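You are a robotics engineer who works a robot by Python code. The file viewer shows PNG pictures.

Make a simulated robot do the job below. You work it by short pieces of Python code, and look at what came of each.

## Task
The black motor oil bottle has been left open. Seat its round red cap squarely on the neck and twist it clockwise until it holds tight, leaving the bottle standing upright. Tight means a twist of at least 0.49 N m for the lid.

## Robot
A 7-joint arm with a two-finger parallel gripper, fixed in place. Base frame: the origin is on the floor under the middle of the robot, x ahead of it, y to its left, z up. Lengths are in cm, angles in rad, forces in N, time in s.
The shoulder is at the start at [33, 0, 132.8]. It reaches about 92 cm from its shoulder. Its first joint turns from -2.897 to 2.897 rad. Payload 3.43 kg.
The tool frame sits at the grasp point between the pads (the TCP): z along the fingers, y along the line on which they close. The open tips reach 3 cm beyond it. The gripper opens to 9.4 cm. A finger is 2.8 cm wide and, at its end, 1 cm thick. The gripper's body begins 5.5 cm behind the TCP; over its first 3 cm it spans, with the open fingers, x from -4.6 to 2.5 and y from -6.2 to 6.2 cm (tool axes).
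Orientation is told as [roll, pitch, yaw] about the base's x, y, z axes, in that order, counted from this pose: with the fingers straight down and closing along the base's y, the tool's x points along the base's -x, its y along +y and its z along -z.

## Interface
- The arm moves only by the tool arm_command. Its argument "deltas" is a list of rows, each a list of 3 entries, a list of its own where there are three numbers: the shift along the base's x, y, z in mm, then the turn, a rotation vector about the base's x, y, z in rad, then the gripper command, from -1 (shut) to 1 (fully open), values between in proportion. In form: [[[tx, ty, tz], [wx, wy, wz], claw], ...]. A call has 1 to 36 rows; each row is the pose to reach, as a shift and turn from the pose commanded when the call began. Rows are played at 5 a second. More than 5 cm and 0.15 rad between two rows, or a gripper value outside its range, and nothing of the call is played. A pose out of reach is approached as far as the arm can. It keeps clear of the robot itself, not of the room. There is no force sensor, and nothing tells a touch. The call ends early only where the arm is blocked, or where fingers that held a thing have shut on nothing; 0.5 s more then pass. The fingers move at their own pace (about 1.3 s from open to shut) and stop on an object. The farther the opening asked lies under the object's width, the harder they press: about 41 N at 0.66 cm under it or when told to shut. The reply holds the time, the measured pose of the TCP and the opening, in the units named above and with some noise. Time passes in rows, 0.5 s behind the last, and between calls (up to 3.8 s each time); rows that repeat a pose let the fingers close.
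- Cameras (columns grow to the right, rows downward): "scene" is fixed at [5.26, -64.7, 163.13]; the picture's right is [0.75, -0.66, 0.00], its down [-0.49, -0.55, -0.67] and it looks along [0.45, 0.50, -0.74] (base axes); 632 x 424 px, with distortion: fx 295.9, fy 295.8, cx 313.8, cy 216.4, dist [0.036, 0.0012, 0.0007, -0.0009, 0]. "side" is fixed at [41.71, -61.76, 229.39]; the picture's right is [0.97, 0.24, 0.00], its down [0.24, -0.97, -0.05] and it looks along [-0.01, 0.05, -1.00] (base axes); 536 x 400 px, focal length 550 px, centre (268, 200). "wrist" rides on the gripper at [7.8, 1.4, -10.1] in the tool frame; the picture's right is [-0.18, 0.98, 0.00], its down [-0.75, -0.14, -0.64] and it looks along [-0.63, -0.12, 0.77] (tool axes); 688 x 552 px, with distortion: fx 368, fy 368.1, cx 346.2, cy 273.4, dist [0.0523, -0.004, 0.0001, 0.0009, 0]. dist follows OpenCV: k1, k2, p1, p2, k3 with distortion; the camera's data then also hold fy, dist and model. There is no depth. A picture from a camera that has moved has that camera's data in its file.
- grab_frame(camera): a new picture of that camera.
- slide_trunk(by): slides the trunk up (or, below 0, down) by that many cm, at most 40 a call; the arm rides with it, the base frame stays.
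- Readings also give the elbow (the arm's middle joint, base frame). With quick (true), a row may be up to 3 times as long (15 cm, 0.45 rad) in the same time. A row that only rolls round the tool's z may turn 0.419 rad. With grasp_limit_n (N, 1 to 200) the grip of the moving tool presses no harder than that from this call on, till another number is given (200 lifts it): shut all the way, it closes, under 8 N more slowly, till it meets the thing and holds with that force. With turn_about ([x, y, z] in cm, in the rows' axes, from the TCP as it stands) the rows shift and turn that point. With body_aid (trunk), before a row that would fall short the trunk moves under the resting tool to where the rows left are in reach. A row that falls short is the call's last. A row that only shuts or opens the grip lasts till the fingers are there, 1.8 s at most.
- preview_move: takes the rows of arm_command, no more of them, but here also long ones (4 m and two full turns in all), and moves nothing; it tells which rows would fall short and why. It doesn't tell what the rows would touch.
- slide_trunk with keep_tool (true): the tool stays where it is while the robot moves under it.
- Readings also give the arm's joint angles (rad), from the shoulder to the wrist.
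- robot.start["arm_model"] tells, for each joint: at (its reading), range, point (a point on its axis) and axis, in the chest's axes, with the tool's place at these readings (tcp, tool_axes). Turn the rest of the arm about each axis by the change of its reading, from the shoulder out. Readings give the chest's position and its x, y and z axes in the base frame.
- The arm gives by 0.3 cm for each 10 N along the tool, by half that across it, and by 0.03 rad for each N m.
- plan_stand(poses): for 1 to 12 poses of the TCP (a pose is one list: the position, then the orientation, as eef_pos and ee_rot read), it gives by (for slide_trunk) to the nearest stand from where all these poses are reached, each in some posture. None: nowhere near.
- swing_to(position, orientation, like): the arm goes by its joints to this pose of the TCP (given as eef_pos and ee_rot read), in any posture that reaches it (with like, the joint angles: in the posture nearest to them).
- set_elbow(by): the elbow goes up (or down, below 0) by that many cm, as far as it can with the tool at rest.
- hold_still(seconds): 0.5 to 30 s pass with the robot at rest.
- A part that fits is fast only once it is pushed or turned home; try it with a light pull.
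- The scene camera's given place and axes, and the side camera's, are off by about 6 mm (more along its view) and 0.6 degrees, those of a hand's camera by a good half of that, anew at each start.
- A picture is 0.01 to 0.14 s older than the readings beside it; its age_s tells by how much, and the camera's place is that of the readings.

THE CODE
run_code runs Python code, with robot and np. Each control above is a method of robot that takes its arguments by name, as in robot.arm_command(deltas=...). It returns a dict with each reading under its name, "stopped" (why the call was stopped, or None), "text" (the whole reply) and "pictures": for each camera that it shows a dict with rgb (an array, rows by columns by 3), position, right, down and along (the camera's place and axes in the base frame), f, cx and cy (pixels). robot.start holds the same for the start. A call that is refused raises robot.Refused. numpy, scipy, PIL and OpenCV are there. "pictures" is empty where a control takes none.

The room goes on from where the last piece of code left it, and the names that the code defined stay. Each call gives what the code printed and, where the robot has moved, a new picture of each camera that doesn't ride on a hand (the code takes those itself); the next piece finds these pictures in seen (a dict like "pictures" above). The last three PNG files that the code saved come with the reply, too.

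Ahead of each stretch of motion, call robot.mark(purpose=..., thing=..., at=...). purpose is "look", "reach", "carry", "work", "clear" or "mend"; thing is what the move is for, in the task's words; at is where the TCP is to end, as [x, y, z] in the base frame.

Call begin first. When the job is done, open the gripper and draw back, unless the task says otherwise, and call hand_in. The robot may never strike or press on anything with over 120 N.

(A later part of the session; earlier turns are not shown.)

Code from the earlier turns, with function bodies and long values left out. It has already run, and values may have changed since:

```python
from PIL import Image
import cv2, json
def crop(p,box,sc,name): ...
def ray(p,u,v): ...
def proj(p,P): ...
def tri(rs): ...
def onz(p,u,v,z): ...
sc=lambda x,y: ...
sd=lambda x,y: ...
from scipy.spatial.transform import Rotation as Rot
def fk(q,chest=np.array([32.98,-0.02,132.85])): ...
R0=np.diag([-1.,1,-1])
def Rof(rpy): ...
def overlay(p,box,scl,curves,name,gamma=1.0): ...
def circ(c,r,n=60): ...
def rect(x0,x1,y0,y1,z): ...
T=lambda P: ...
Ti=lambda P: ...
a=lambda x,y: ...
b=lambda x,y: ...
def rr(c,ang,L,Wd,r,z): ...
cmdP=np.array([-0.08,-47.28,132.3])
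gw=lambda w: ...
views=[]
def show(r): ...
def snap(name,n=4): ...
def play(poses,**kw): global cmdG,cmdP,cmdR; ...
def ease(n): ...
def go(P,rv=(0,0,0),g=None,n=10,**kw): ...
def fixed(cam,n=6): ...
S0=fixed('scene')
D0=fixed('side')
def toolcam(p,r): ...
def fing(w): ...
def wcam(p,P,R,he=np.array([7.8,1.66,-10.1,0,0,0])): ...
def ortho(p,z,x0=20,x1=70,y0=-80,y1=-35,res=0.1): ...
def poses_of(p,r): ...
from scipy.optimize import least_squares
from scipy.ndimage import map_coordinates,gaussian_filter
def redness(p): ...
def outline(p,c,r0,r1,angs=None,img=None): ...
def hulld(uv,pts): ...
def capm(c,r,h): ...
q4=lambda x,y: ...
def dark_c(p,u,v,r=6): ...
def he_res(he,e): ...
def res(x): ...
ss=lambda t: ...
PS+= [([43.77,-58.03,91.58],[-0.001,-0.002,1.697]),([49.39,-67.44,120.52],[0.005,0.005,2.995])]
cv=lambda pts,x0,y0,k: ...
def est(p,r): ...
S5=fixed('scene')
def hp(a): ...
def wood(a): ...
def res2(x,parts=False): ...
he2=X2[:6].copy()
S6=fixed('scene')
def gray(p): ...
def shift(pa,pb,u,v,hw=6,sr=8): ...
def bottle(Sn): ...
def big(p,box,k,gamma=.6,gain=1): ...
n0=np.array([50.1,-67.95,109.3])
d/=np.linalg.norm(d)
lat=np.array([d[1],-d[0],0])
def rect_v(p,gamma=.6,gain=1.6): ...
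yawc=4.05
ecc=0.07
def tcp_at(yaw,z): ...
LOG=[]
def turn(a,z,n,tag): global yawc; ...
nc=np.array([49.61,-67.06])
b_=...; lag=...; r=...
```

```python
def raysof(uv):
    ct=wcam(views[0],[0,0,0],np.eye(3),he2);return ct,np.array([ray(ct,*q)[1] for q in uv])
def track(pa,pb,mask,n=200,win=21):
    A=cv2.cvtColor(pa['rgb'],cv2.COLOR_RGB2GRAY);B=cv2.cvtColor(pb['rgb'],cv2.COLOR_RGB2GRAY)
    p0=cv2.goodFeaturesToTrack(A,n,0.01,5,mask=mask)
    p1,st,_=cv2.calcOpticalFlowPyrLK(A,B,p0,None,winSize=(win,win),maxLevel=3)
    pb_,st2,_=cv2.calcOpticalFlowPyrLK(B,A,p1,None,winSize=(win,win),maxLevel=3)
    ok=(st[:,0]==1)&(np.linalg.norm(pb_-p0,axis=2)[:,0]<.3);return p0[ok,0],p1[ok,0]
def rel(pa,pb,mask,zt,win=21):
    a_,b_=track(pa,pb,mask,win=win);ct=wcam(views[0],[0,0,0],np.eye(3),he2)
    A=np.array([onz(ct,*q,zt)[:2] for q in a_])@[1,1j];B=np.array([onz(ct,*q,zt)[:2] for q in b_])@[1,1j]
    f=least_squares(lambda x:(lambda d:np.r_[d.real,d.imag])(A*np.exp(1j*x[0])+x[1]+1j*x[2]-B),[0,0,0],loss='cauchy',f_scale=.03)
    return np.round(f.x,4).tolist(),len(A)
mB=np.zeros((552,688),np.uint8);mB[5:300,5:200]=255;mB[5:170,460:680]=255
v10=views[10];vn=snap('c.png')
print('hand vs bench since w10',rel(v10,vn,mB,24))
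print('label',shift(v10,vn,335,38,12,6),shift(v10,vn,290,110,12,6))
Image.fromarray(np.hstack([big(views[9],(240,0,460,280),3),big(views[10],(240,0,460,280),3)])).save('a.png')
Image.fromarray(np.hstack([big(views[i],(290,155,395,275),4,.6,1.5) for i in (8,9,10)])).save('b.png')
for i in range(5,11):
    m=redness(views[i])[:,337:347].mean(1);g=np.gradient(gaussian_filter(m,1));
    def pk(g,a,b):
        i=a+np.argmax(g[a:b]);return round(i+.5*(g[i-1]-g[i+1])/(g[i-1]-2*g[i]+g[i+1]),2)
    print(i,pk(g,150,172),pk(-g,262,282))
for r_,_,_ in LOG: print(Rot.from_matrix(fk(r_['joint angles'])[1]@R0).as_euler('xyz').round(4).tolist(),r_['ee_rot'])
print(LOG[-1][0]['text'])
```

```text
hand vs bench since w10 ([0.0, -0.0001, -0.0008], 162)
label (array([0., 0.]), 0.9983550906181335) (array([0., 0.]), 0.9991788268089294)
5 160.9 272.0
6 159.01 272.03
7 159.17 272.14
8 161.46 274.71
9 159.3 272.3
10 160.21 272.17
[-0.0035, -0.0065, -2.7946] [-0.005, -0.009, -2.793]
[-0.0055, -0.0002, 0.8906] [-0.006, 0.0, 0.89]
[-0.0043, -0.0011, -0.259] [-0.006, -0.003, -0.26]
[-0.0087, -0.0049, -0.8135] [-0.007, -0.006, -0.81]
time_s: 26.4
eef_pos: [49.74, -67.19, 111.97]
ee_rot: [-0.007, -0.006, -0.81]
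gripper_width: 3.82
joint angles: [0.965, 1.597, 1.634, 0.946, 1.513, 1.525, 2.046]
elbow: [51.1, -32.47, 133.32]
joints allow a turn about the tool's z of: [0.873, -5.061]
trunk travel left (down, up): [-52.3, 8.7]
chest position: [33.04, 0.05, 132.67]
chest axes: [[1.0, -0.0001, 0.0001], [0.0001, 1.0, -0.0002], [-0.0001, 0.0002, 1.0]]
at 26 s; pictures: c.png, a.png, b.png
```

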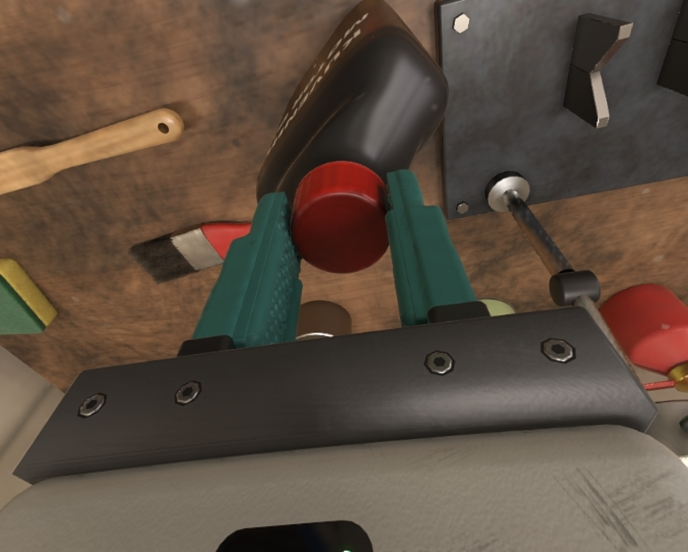

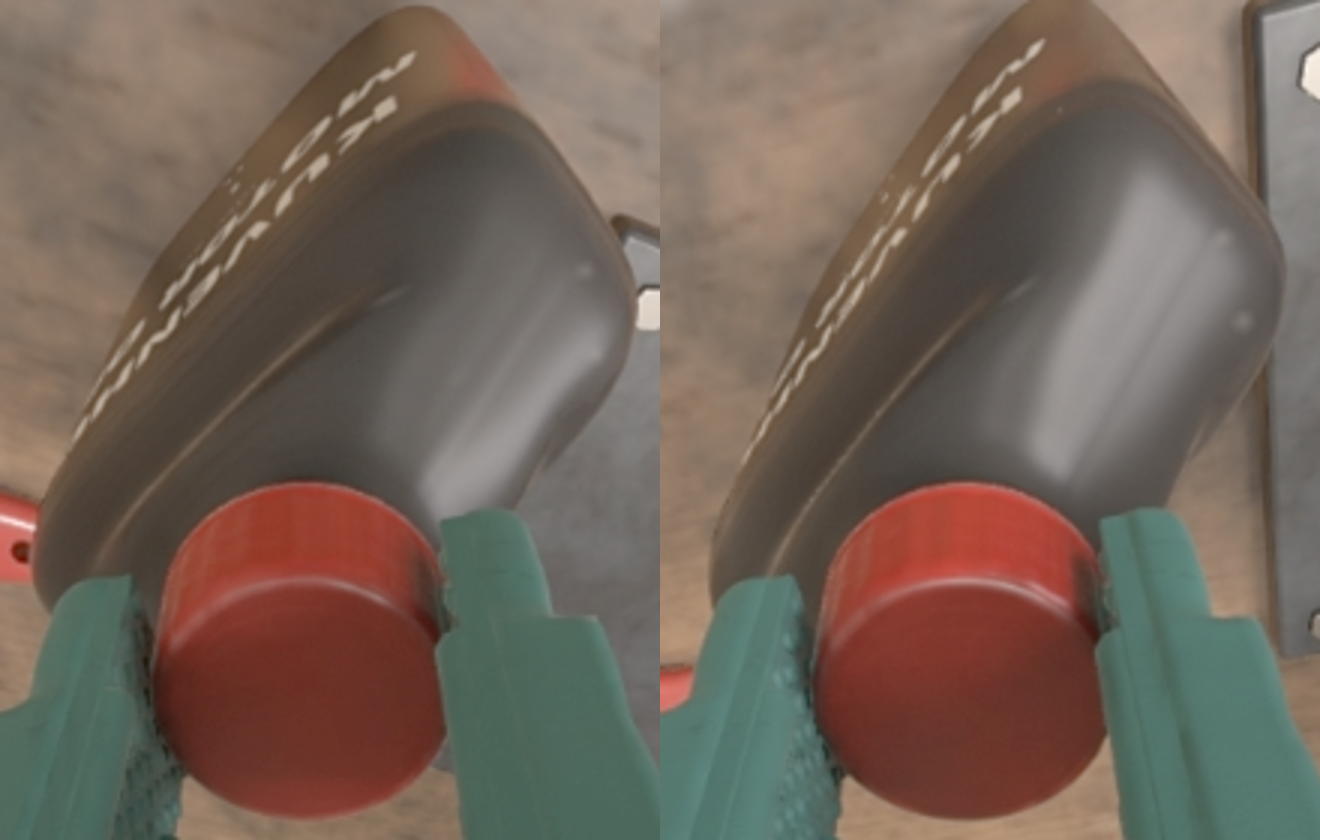

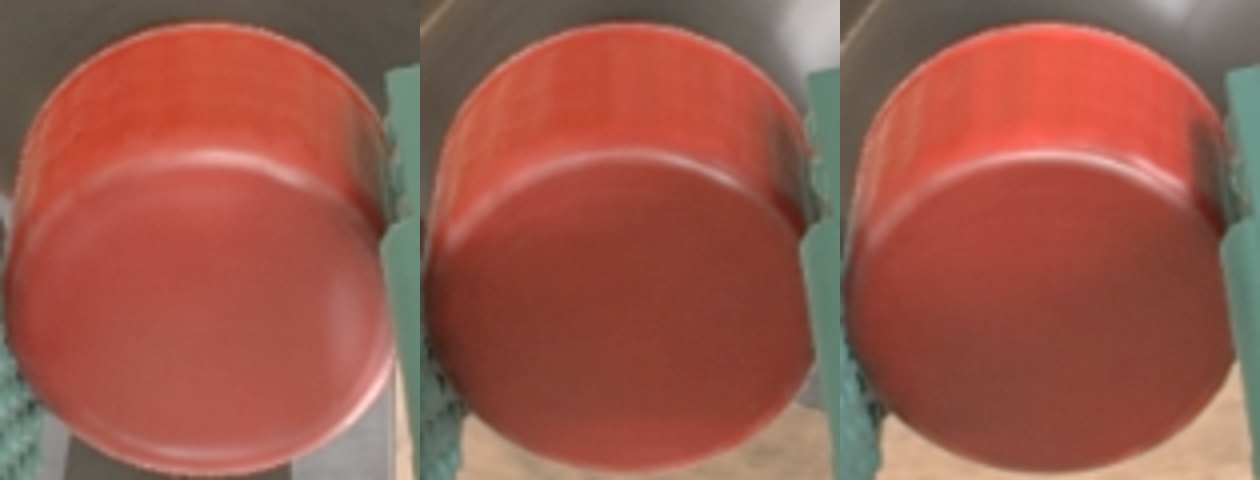

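```python
def press_turn(z,a,n,tag):
    global yawc
    z0=cmdP[2]
    rows=[(tcp_at(yawc,z0+(z-z0)*k/2),np.zeros(3),-1) for k in (1,2)] if abs(z-z0)>.05 else []
    rows+=[(tcp_at(yawc-a*k/n,z),np.array([0,0,-a*k/n]),-1) for k in range(1,n+1)]
    r=play(rows);yawc-=a
    v=snap(f'w{tag}.png');P,e=est(v,r);Sn=fixed('scene')
    lag=(e[2]-yawc+np.pi)%(2*np.pi)-np.pi
    print('turned',round(4.05-yawc,2),'P',P,'dP',P-cmdP,'tilt',e[:2],'lag',round(lag,4),'fk lag',Rot.from_matrix(fk(r['joint angles'])[1]@R0).as_euler('xyz')[2]-yawc)
    LOG.append((r,Sn,v));return r,v
robot.mark(purpose='work',thing='red cap',at=[49.65,-67.1,111.9])
r,v11=press_turn(110.3,0.15,3,11)
mL=np.zeros((552,688),np.uint8);cv2.fillPoly(mL,[np.array([[368,8],[372,35],[300,125],[268,155],[275,115],[325,40]])],255)
print('hand vs bench',rel(v10,v11,mB,24));print('hand vs bottle',rel(v10,v11,mL,14,11))
Image.fromarray(np.hstack([big(v10,(240,0,460,280),3),big(v11,(240,0,460,280),3)])).save('a.png')
Image.fromarray(np.hstack([big(LOG[-2][1],(430,250,550,370),5),big(LOG[-1][1],(430,250,550,370),5)])).save('b.png')
```

```text
{'stopped': None, 'time_s': 27.8, 'eef_pos': [49.85, -67.25, 111.9], 'ee_rot': [-0.002, -0.008, -0.949], 'gripper_width': 3.81, 'joint angles': [0.972, 1.595, 1.634, 0.93, 1.518, 1.529, 2.19], 'elbow': [50.76, -32.82, 133.48], 'chest position': [33.06, 0.1, 132.88]}
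turned 5.02 P [ 49.833 -67.255 112.024] dP [ 0.184 -0.138  1.724] tilt [-0.002 -0.007] lag 0.0208 fk lag 0.02124408465613281
hand vs bench ([-0.1386, 0.1197, -0.3262], 65)
hand vs bottle ([-0.0786, 0.019, -0.1197], 13)
at 28 s; pictures: scene, side, w11.png, a.png, b.png
```

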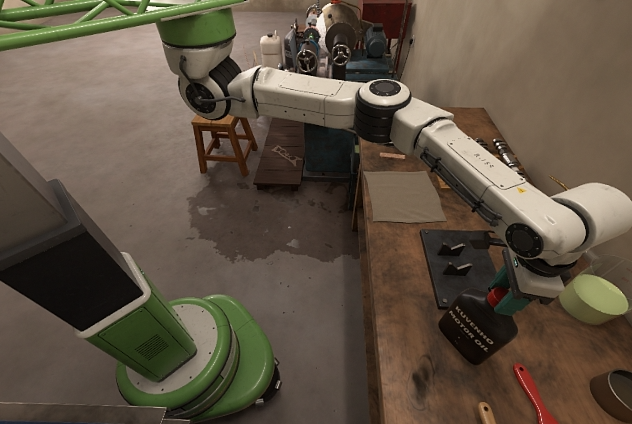

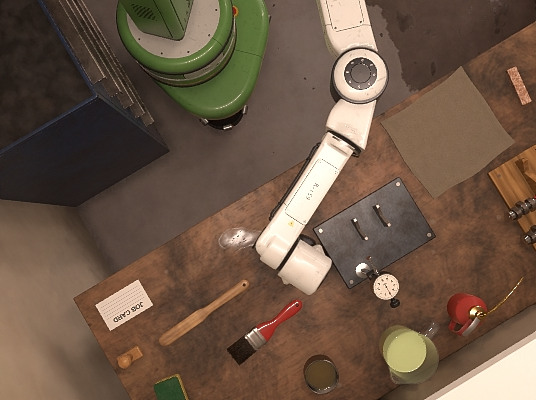

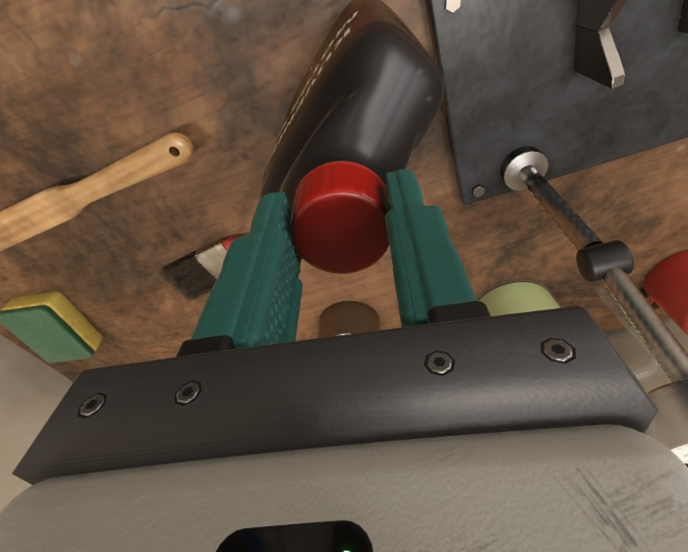

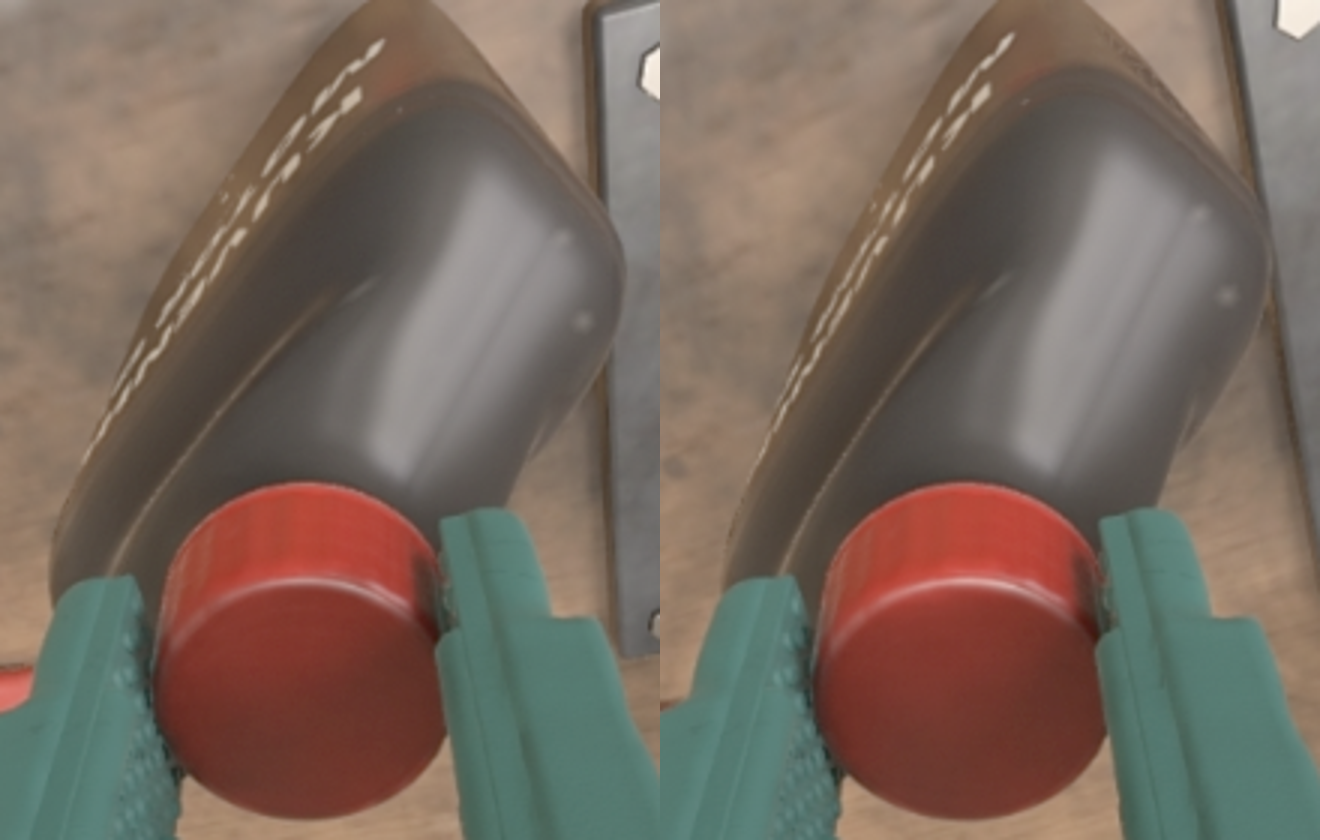

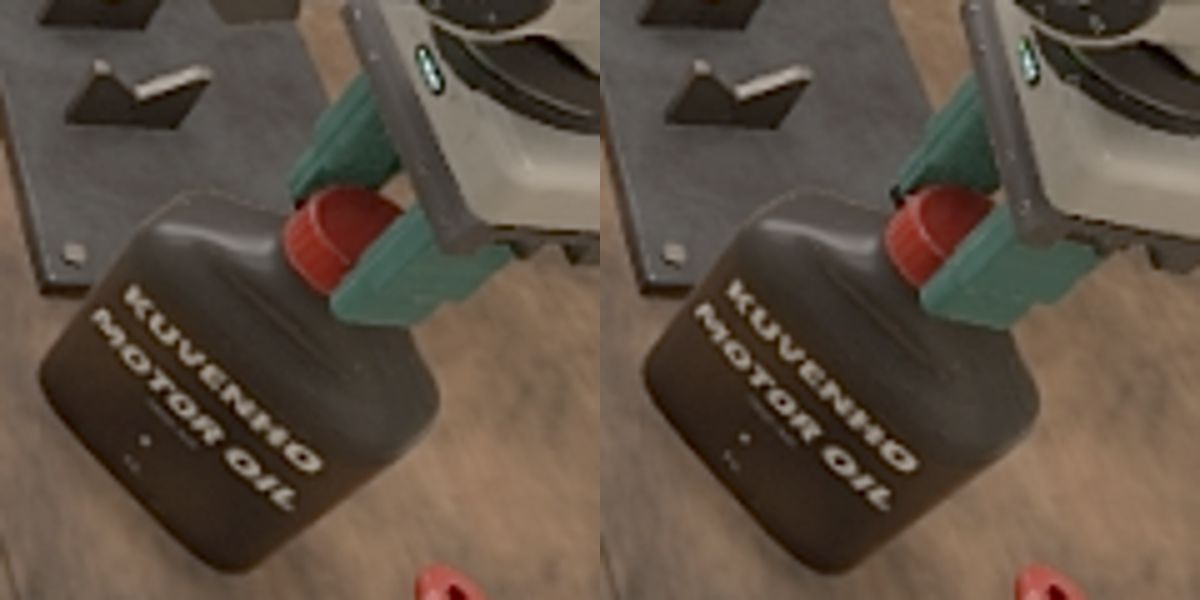

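```python
nc=np.array([49.7,-67.12])
robot.mark(purpose='work',thing='red cap',at=[49.75,-67.2,111.9])
r,v12=press_turn(109.8,0.1,2,12)
mL=np.zeros((552,688),np.uint8);cv2.fillPoly(mL,[np.array([[358,6],[360,35],[300,125],[272,155],[277,115],[320,40]])],255)
print('hand vs bench',rel(v11,v12,mB,24));print('hand vs bottle',rel(v11,v12,mL,14,11))
Image.fromarray(np.hstack([big(v11,(240,0,460,280),3),big(v12,(240,0,460,280),3)])).save('a.png')
Image.fromarray(np.hstack([big(S0,(430,270,530,370),6),big(LOG[-1][1],(430,270,530,370),6)])).save('b.png')
```

```text
{'stopped': None, 'time_s': 28.9, 'eef_pos': [49.9, -67.27, 111.98], 'ee_rot': [-0.004, -0.012, -1.043], 'gripper_width': 3.81, 'joint angles': [0.969, 1.593, 1.634, 0.932, 1.522, 1.524, 2.285], 'elbow': [50.82, -32.68, 133.62], 'chest position': [33.04, 0.12, 132.89]}
turned 5.12 P [ 49.965 -67.299 112.019] dP [ 0.231 -0.118  2.219] tilt [-0.003 -0.012] lag 0.0267 fk lag 0.027083227369635754
hand vs bench ([-0.0877, 0.2025, -0.1834], 43)
hand vs bottle ([-0.0246, 0.0362, -0.0375], 25)
at 29 s; pictures: scene, side, w12.png, a.png, b.png
```

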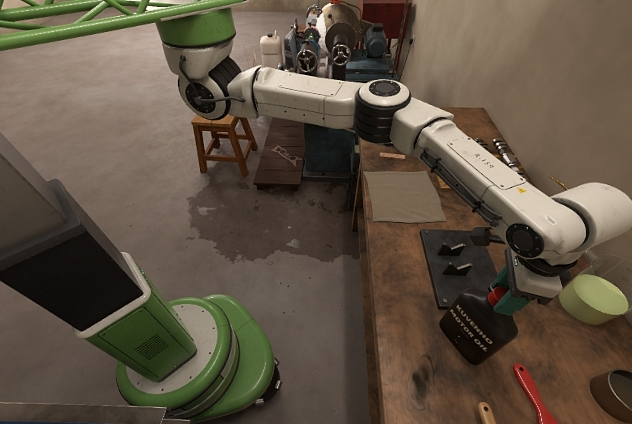

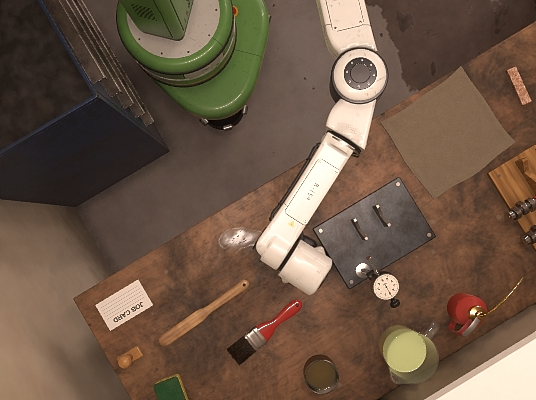

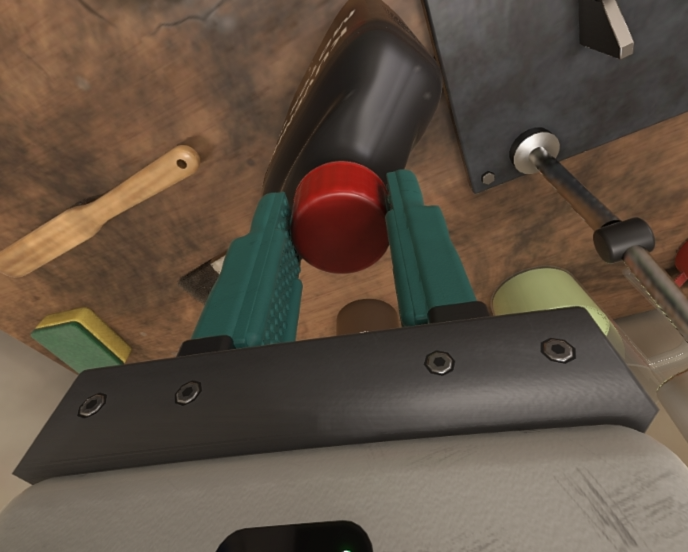

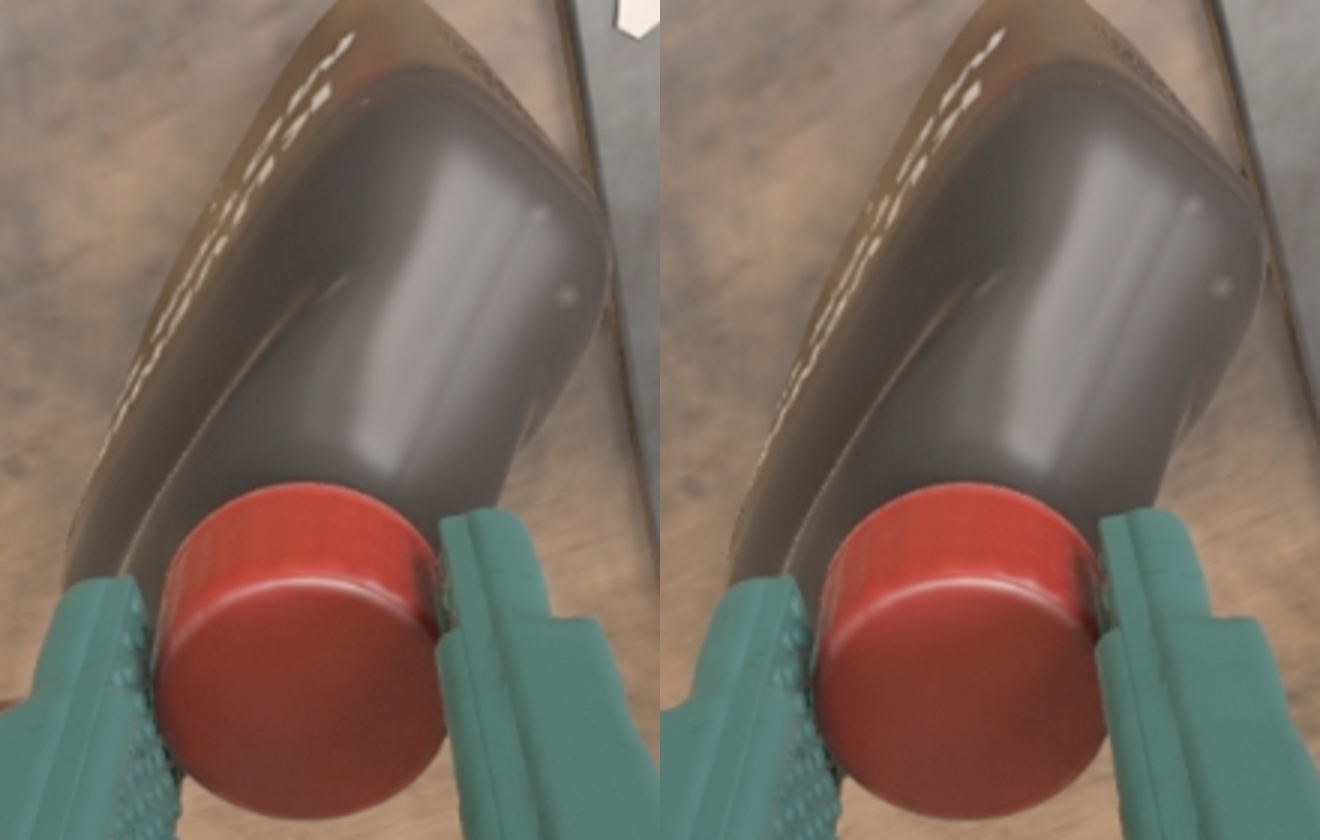

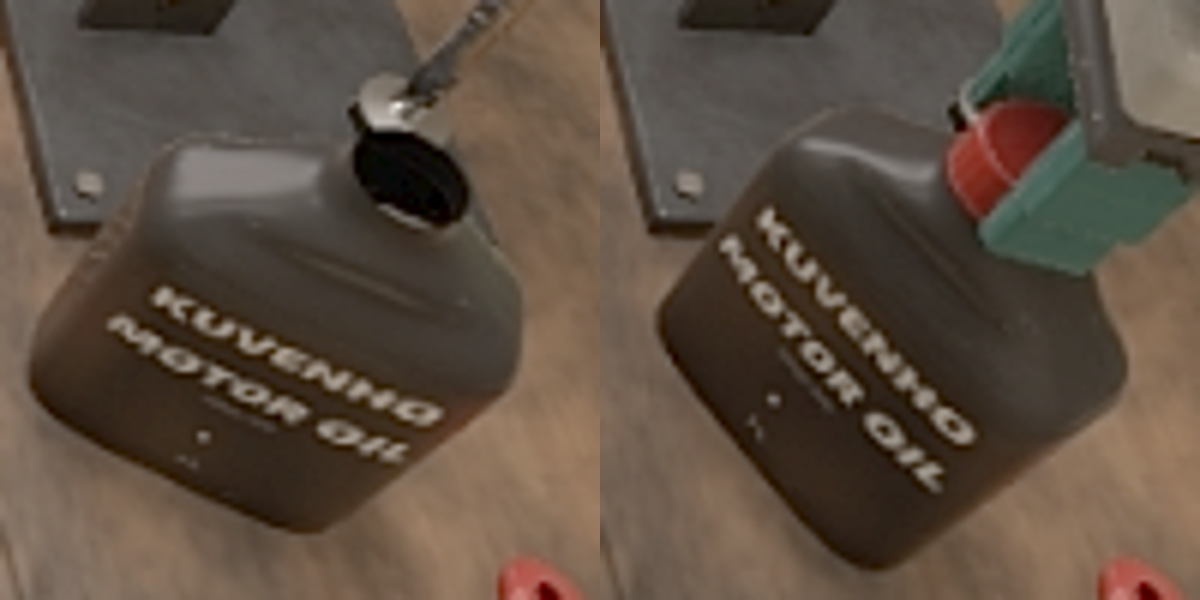

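```python
robot.mark(purpose='work',thing='motor oil bottle',at=[49.75,-67.15,111.95])
nc=np.array([49.7,-67.13])
zs=[110.7,111.6,112.3,112.7,112.75,112.75,112.75,112.75,112.7,112.3,111.93]
ys=[0,0.01,0.02,0.02,0.1,0.23,0.37,0.5,0.58,0.58,0.58]
r13=play([(tcp_at(yawc+y,z),np.array([0,0,y]),-1) for y,z in zip(ys,zs)]);yawc+=ys[-1]
v13=snap('w13.png');P,e=est(v13,r13);print(P-cmdP,e,e[2]-yawc)
print('hand vs bottle',rel(v12,v13,mL,14,11))
S13=fixed('scene');print(bottle(S13))
Image.fromarray(np.hstack([big(v12,(240,0,460,280),3),big(v13,(240,0,460,280),3)])).save('a.png')
```

```text
{'stopped': None, 'time_s': 31.4, 'eef_pos': [49.88, -67.1, 112.02], 'ee_rot': [-0.001, 0.003, -0.495], 'gripper_width': 3.8, 'joint angles': [0.969, 1.602, 1.644, 0.932, 1.497, 1.529, 1.737], 'elbow': [50.92, -32.6, 133.68], 'chest position': [33.01, 0.01, 132.82]}
[0.076 0.04  0.165] [-0.002  0.004 -0.494] -0.00405791137445044
hand vs bottle ([0.002, -0.0075, -0.0217], 2)
(-2.88, array([ 0.25, -0.  ]), 0.95)
at 31 s; pictures: scene, side, w13.png, a.png
```

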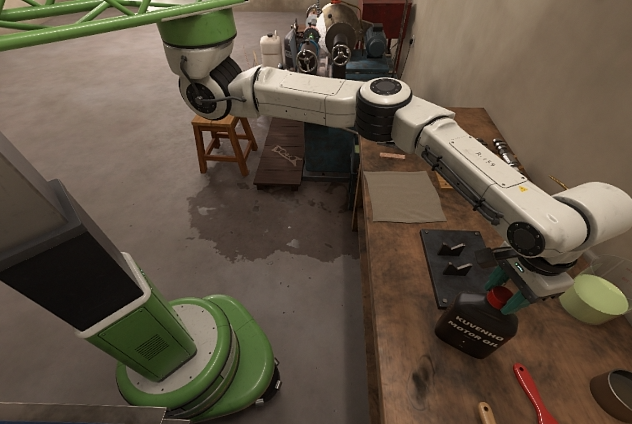

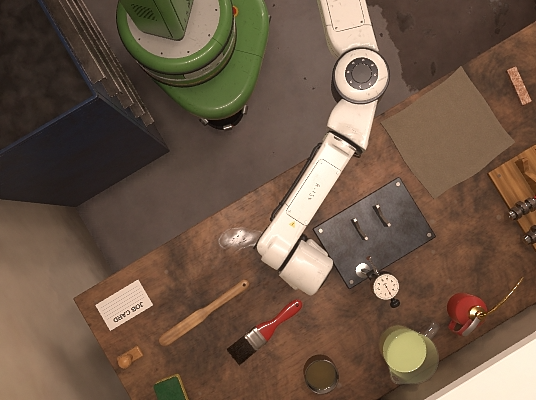

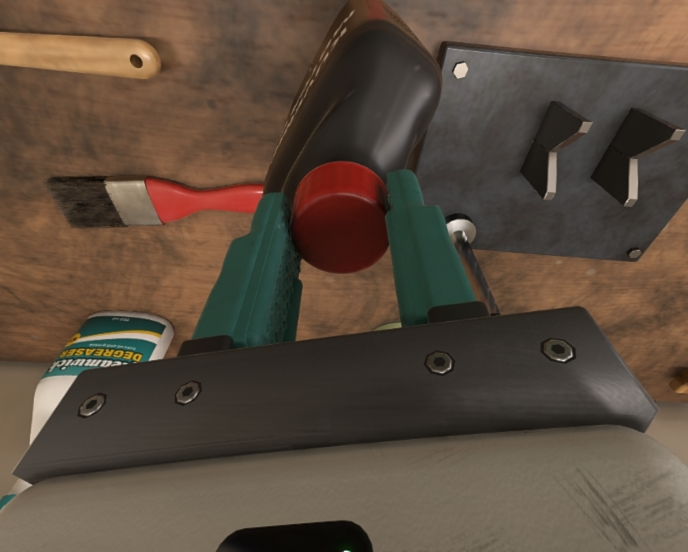

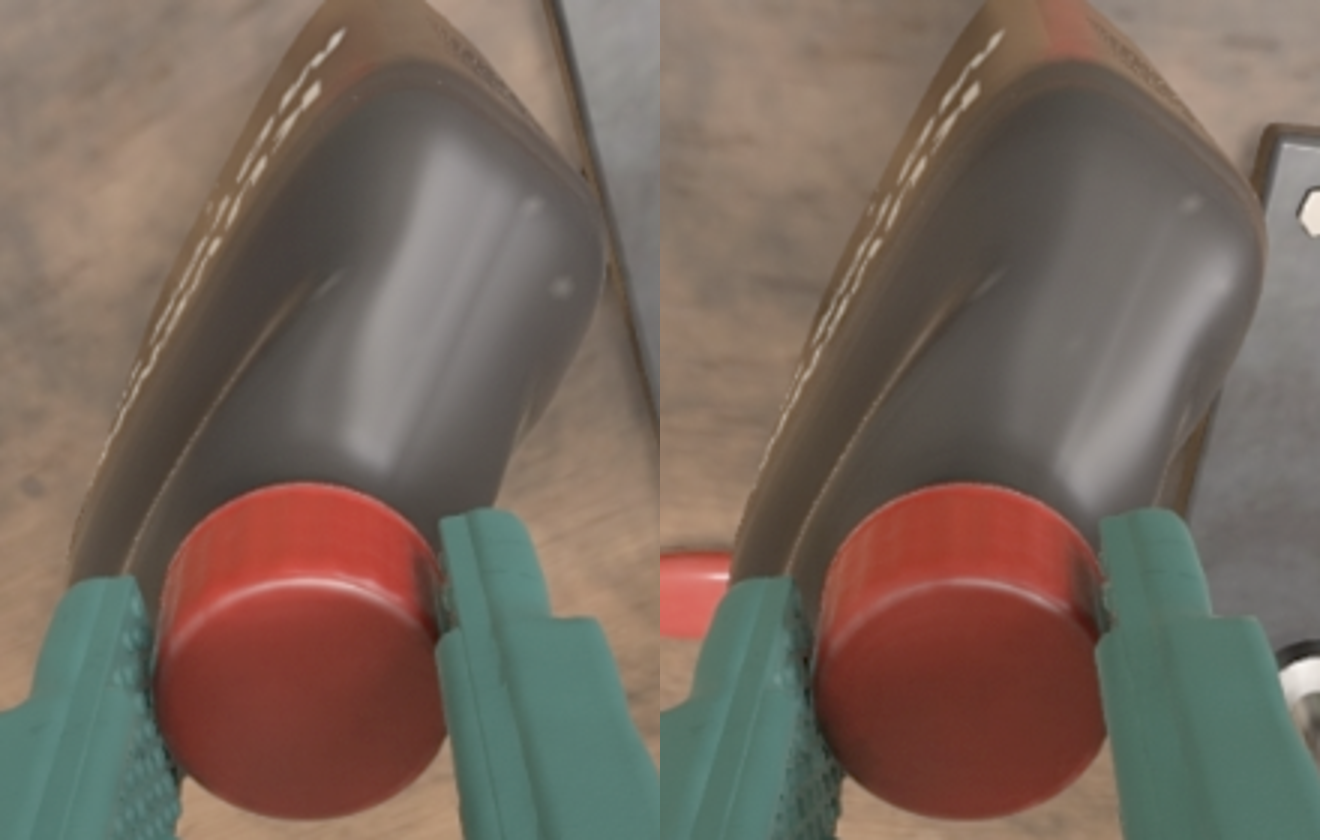

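```python
P0=cmdP.copy();tgt=np.array([44.0,-54.0,126.0])
robot.mark(purpose='clear',thing='red cap',at=list(map(float,tgt)))
poses=[(P0,np.zeros(3),gw(6.0))]
for i in range(1,11):
    poses.append((np.r_[P0[:2]+(tgt-P0)[:2]*ss((i-3)/7),P0[2]+(tgt[2]-P0[2])*ss(i/9)],np.zeros(3),1))
r14=play(poses)
S14=fixed('scene');D14=fixed('side');print(bottle(S14))
Image.fromarray(np.hstack([big(S0,(430,270,530,370),6),big(S14,(430,270,530,370),6)])).save('a.png')
Image.fromarray(np.hstack([big(D0,(260,220,335,295),8),big(D14,(260,220,335,295),8)])).save('b.png')
v14=snap('w14.png')
```

```text
{'stopped': None, 'time_s': 34.5, 'eef_pos': [44.17, -53.97, 125.83], 'ee_rot': [-0.003, 0.003, -0.493], 'gripper_width': 9.4, 'joint angles': [0.614, 1.827, 1.449, 1.71, 1.299, 1.649, 1.281], 'elbow': [60.3, -23.54, 143.04], 'chest position': [33.03, 0.01, 132.94]}
(-2.64, array([0.09, 0.1 ]), 0.95)
at 34 s; pictures: scene, side, a.png, b.png, w14.png
```

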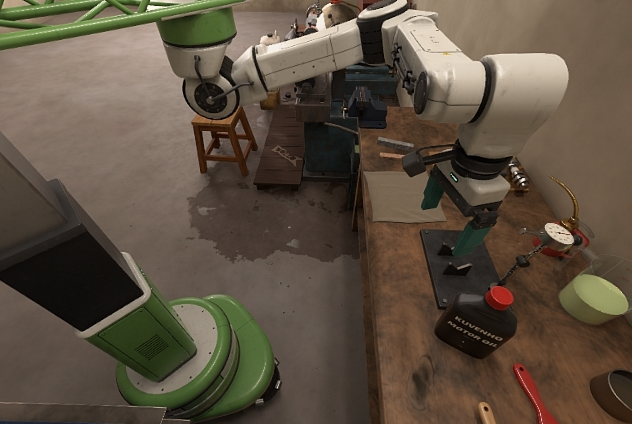

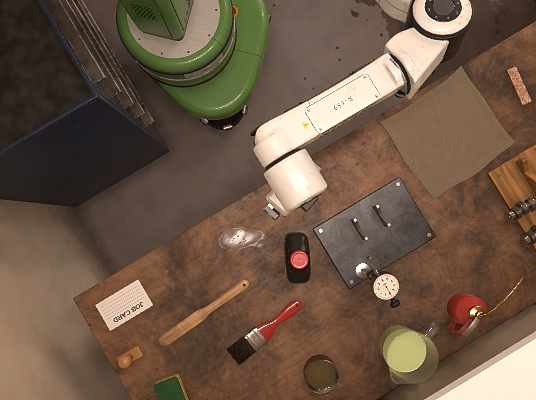

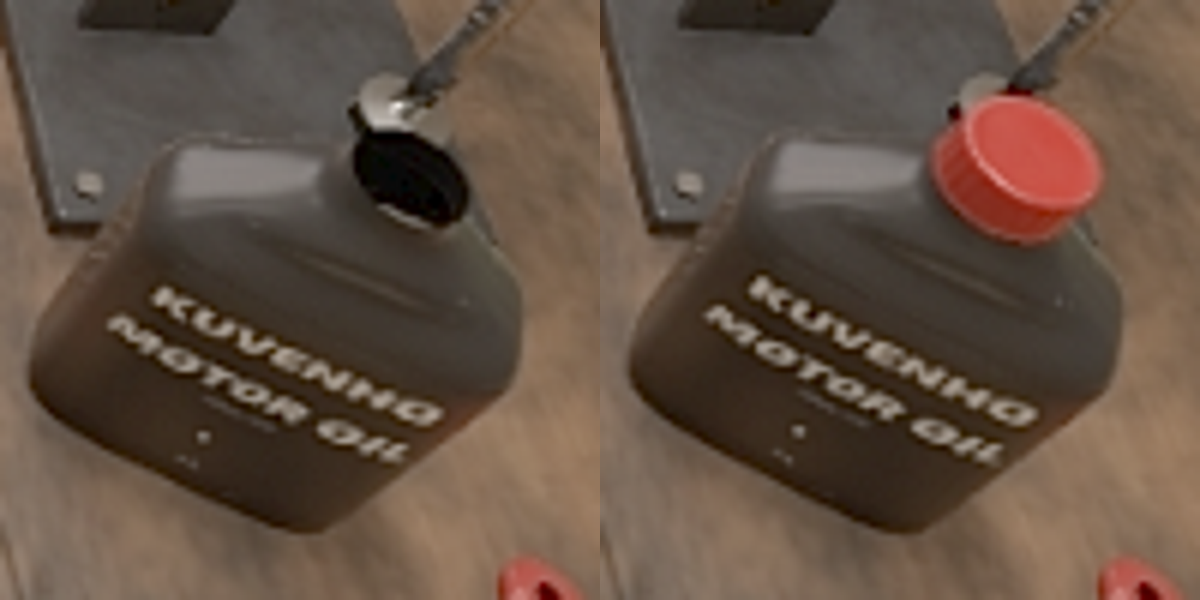

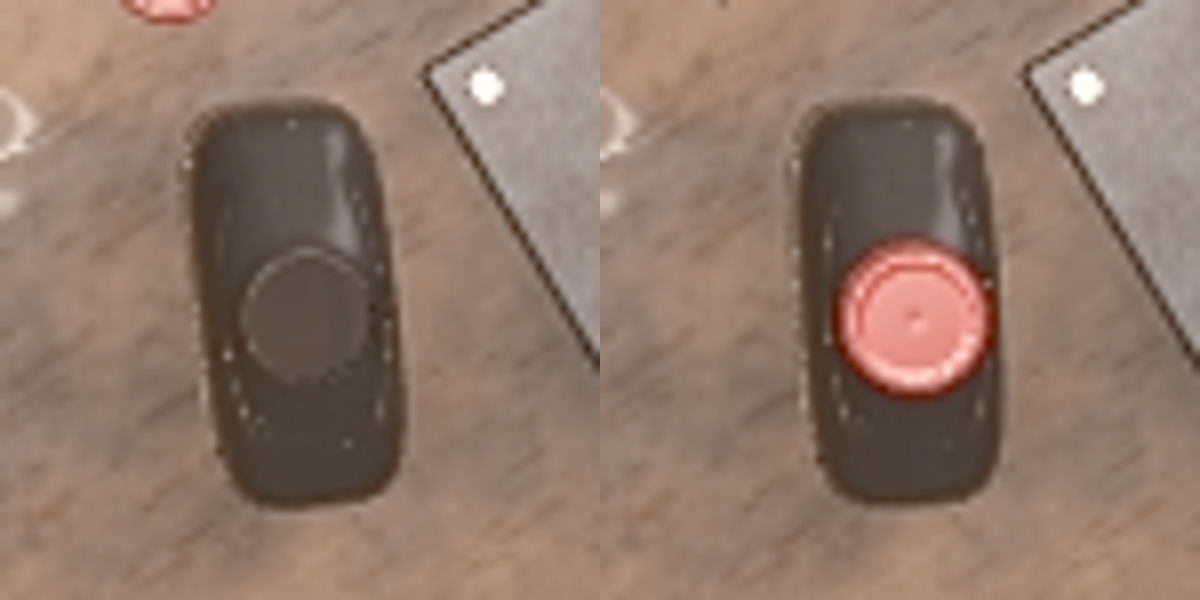

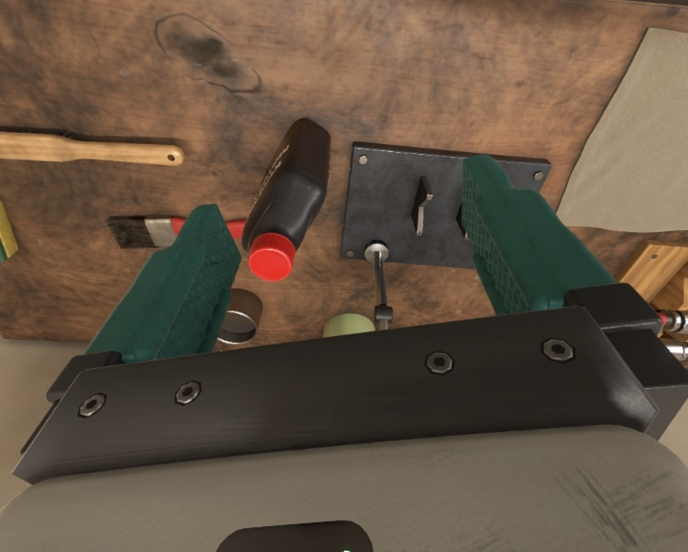

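Request:
hand_in()

```text
Handed in.
```

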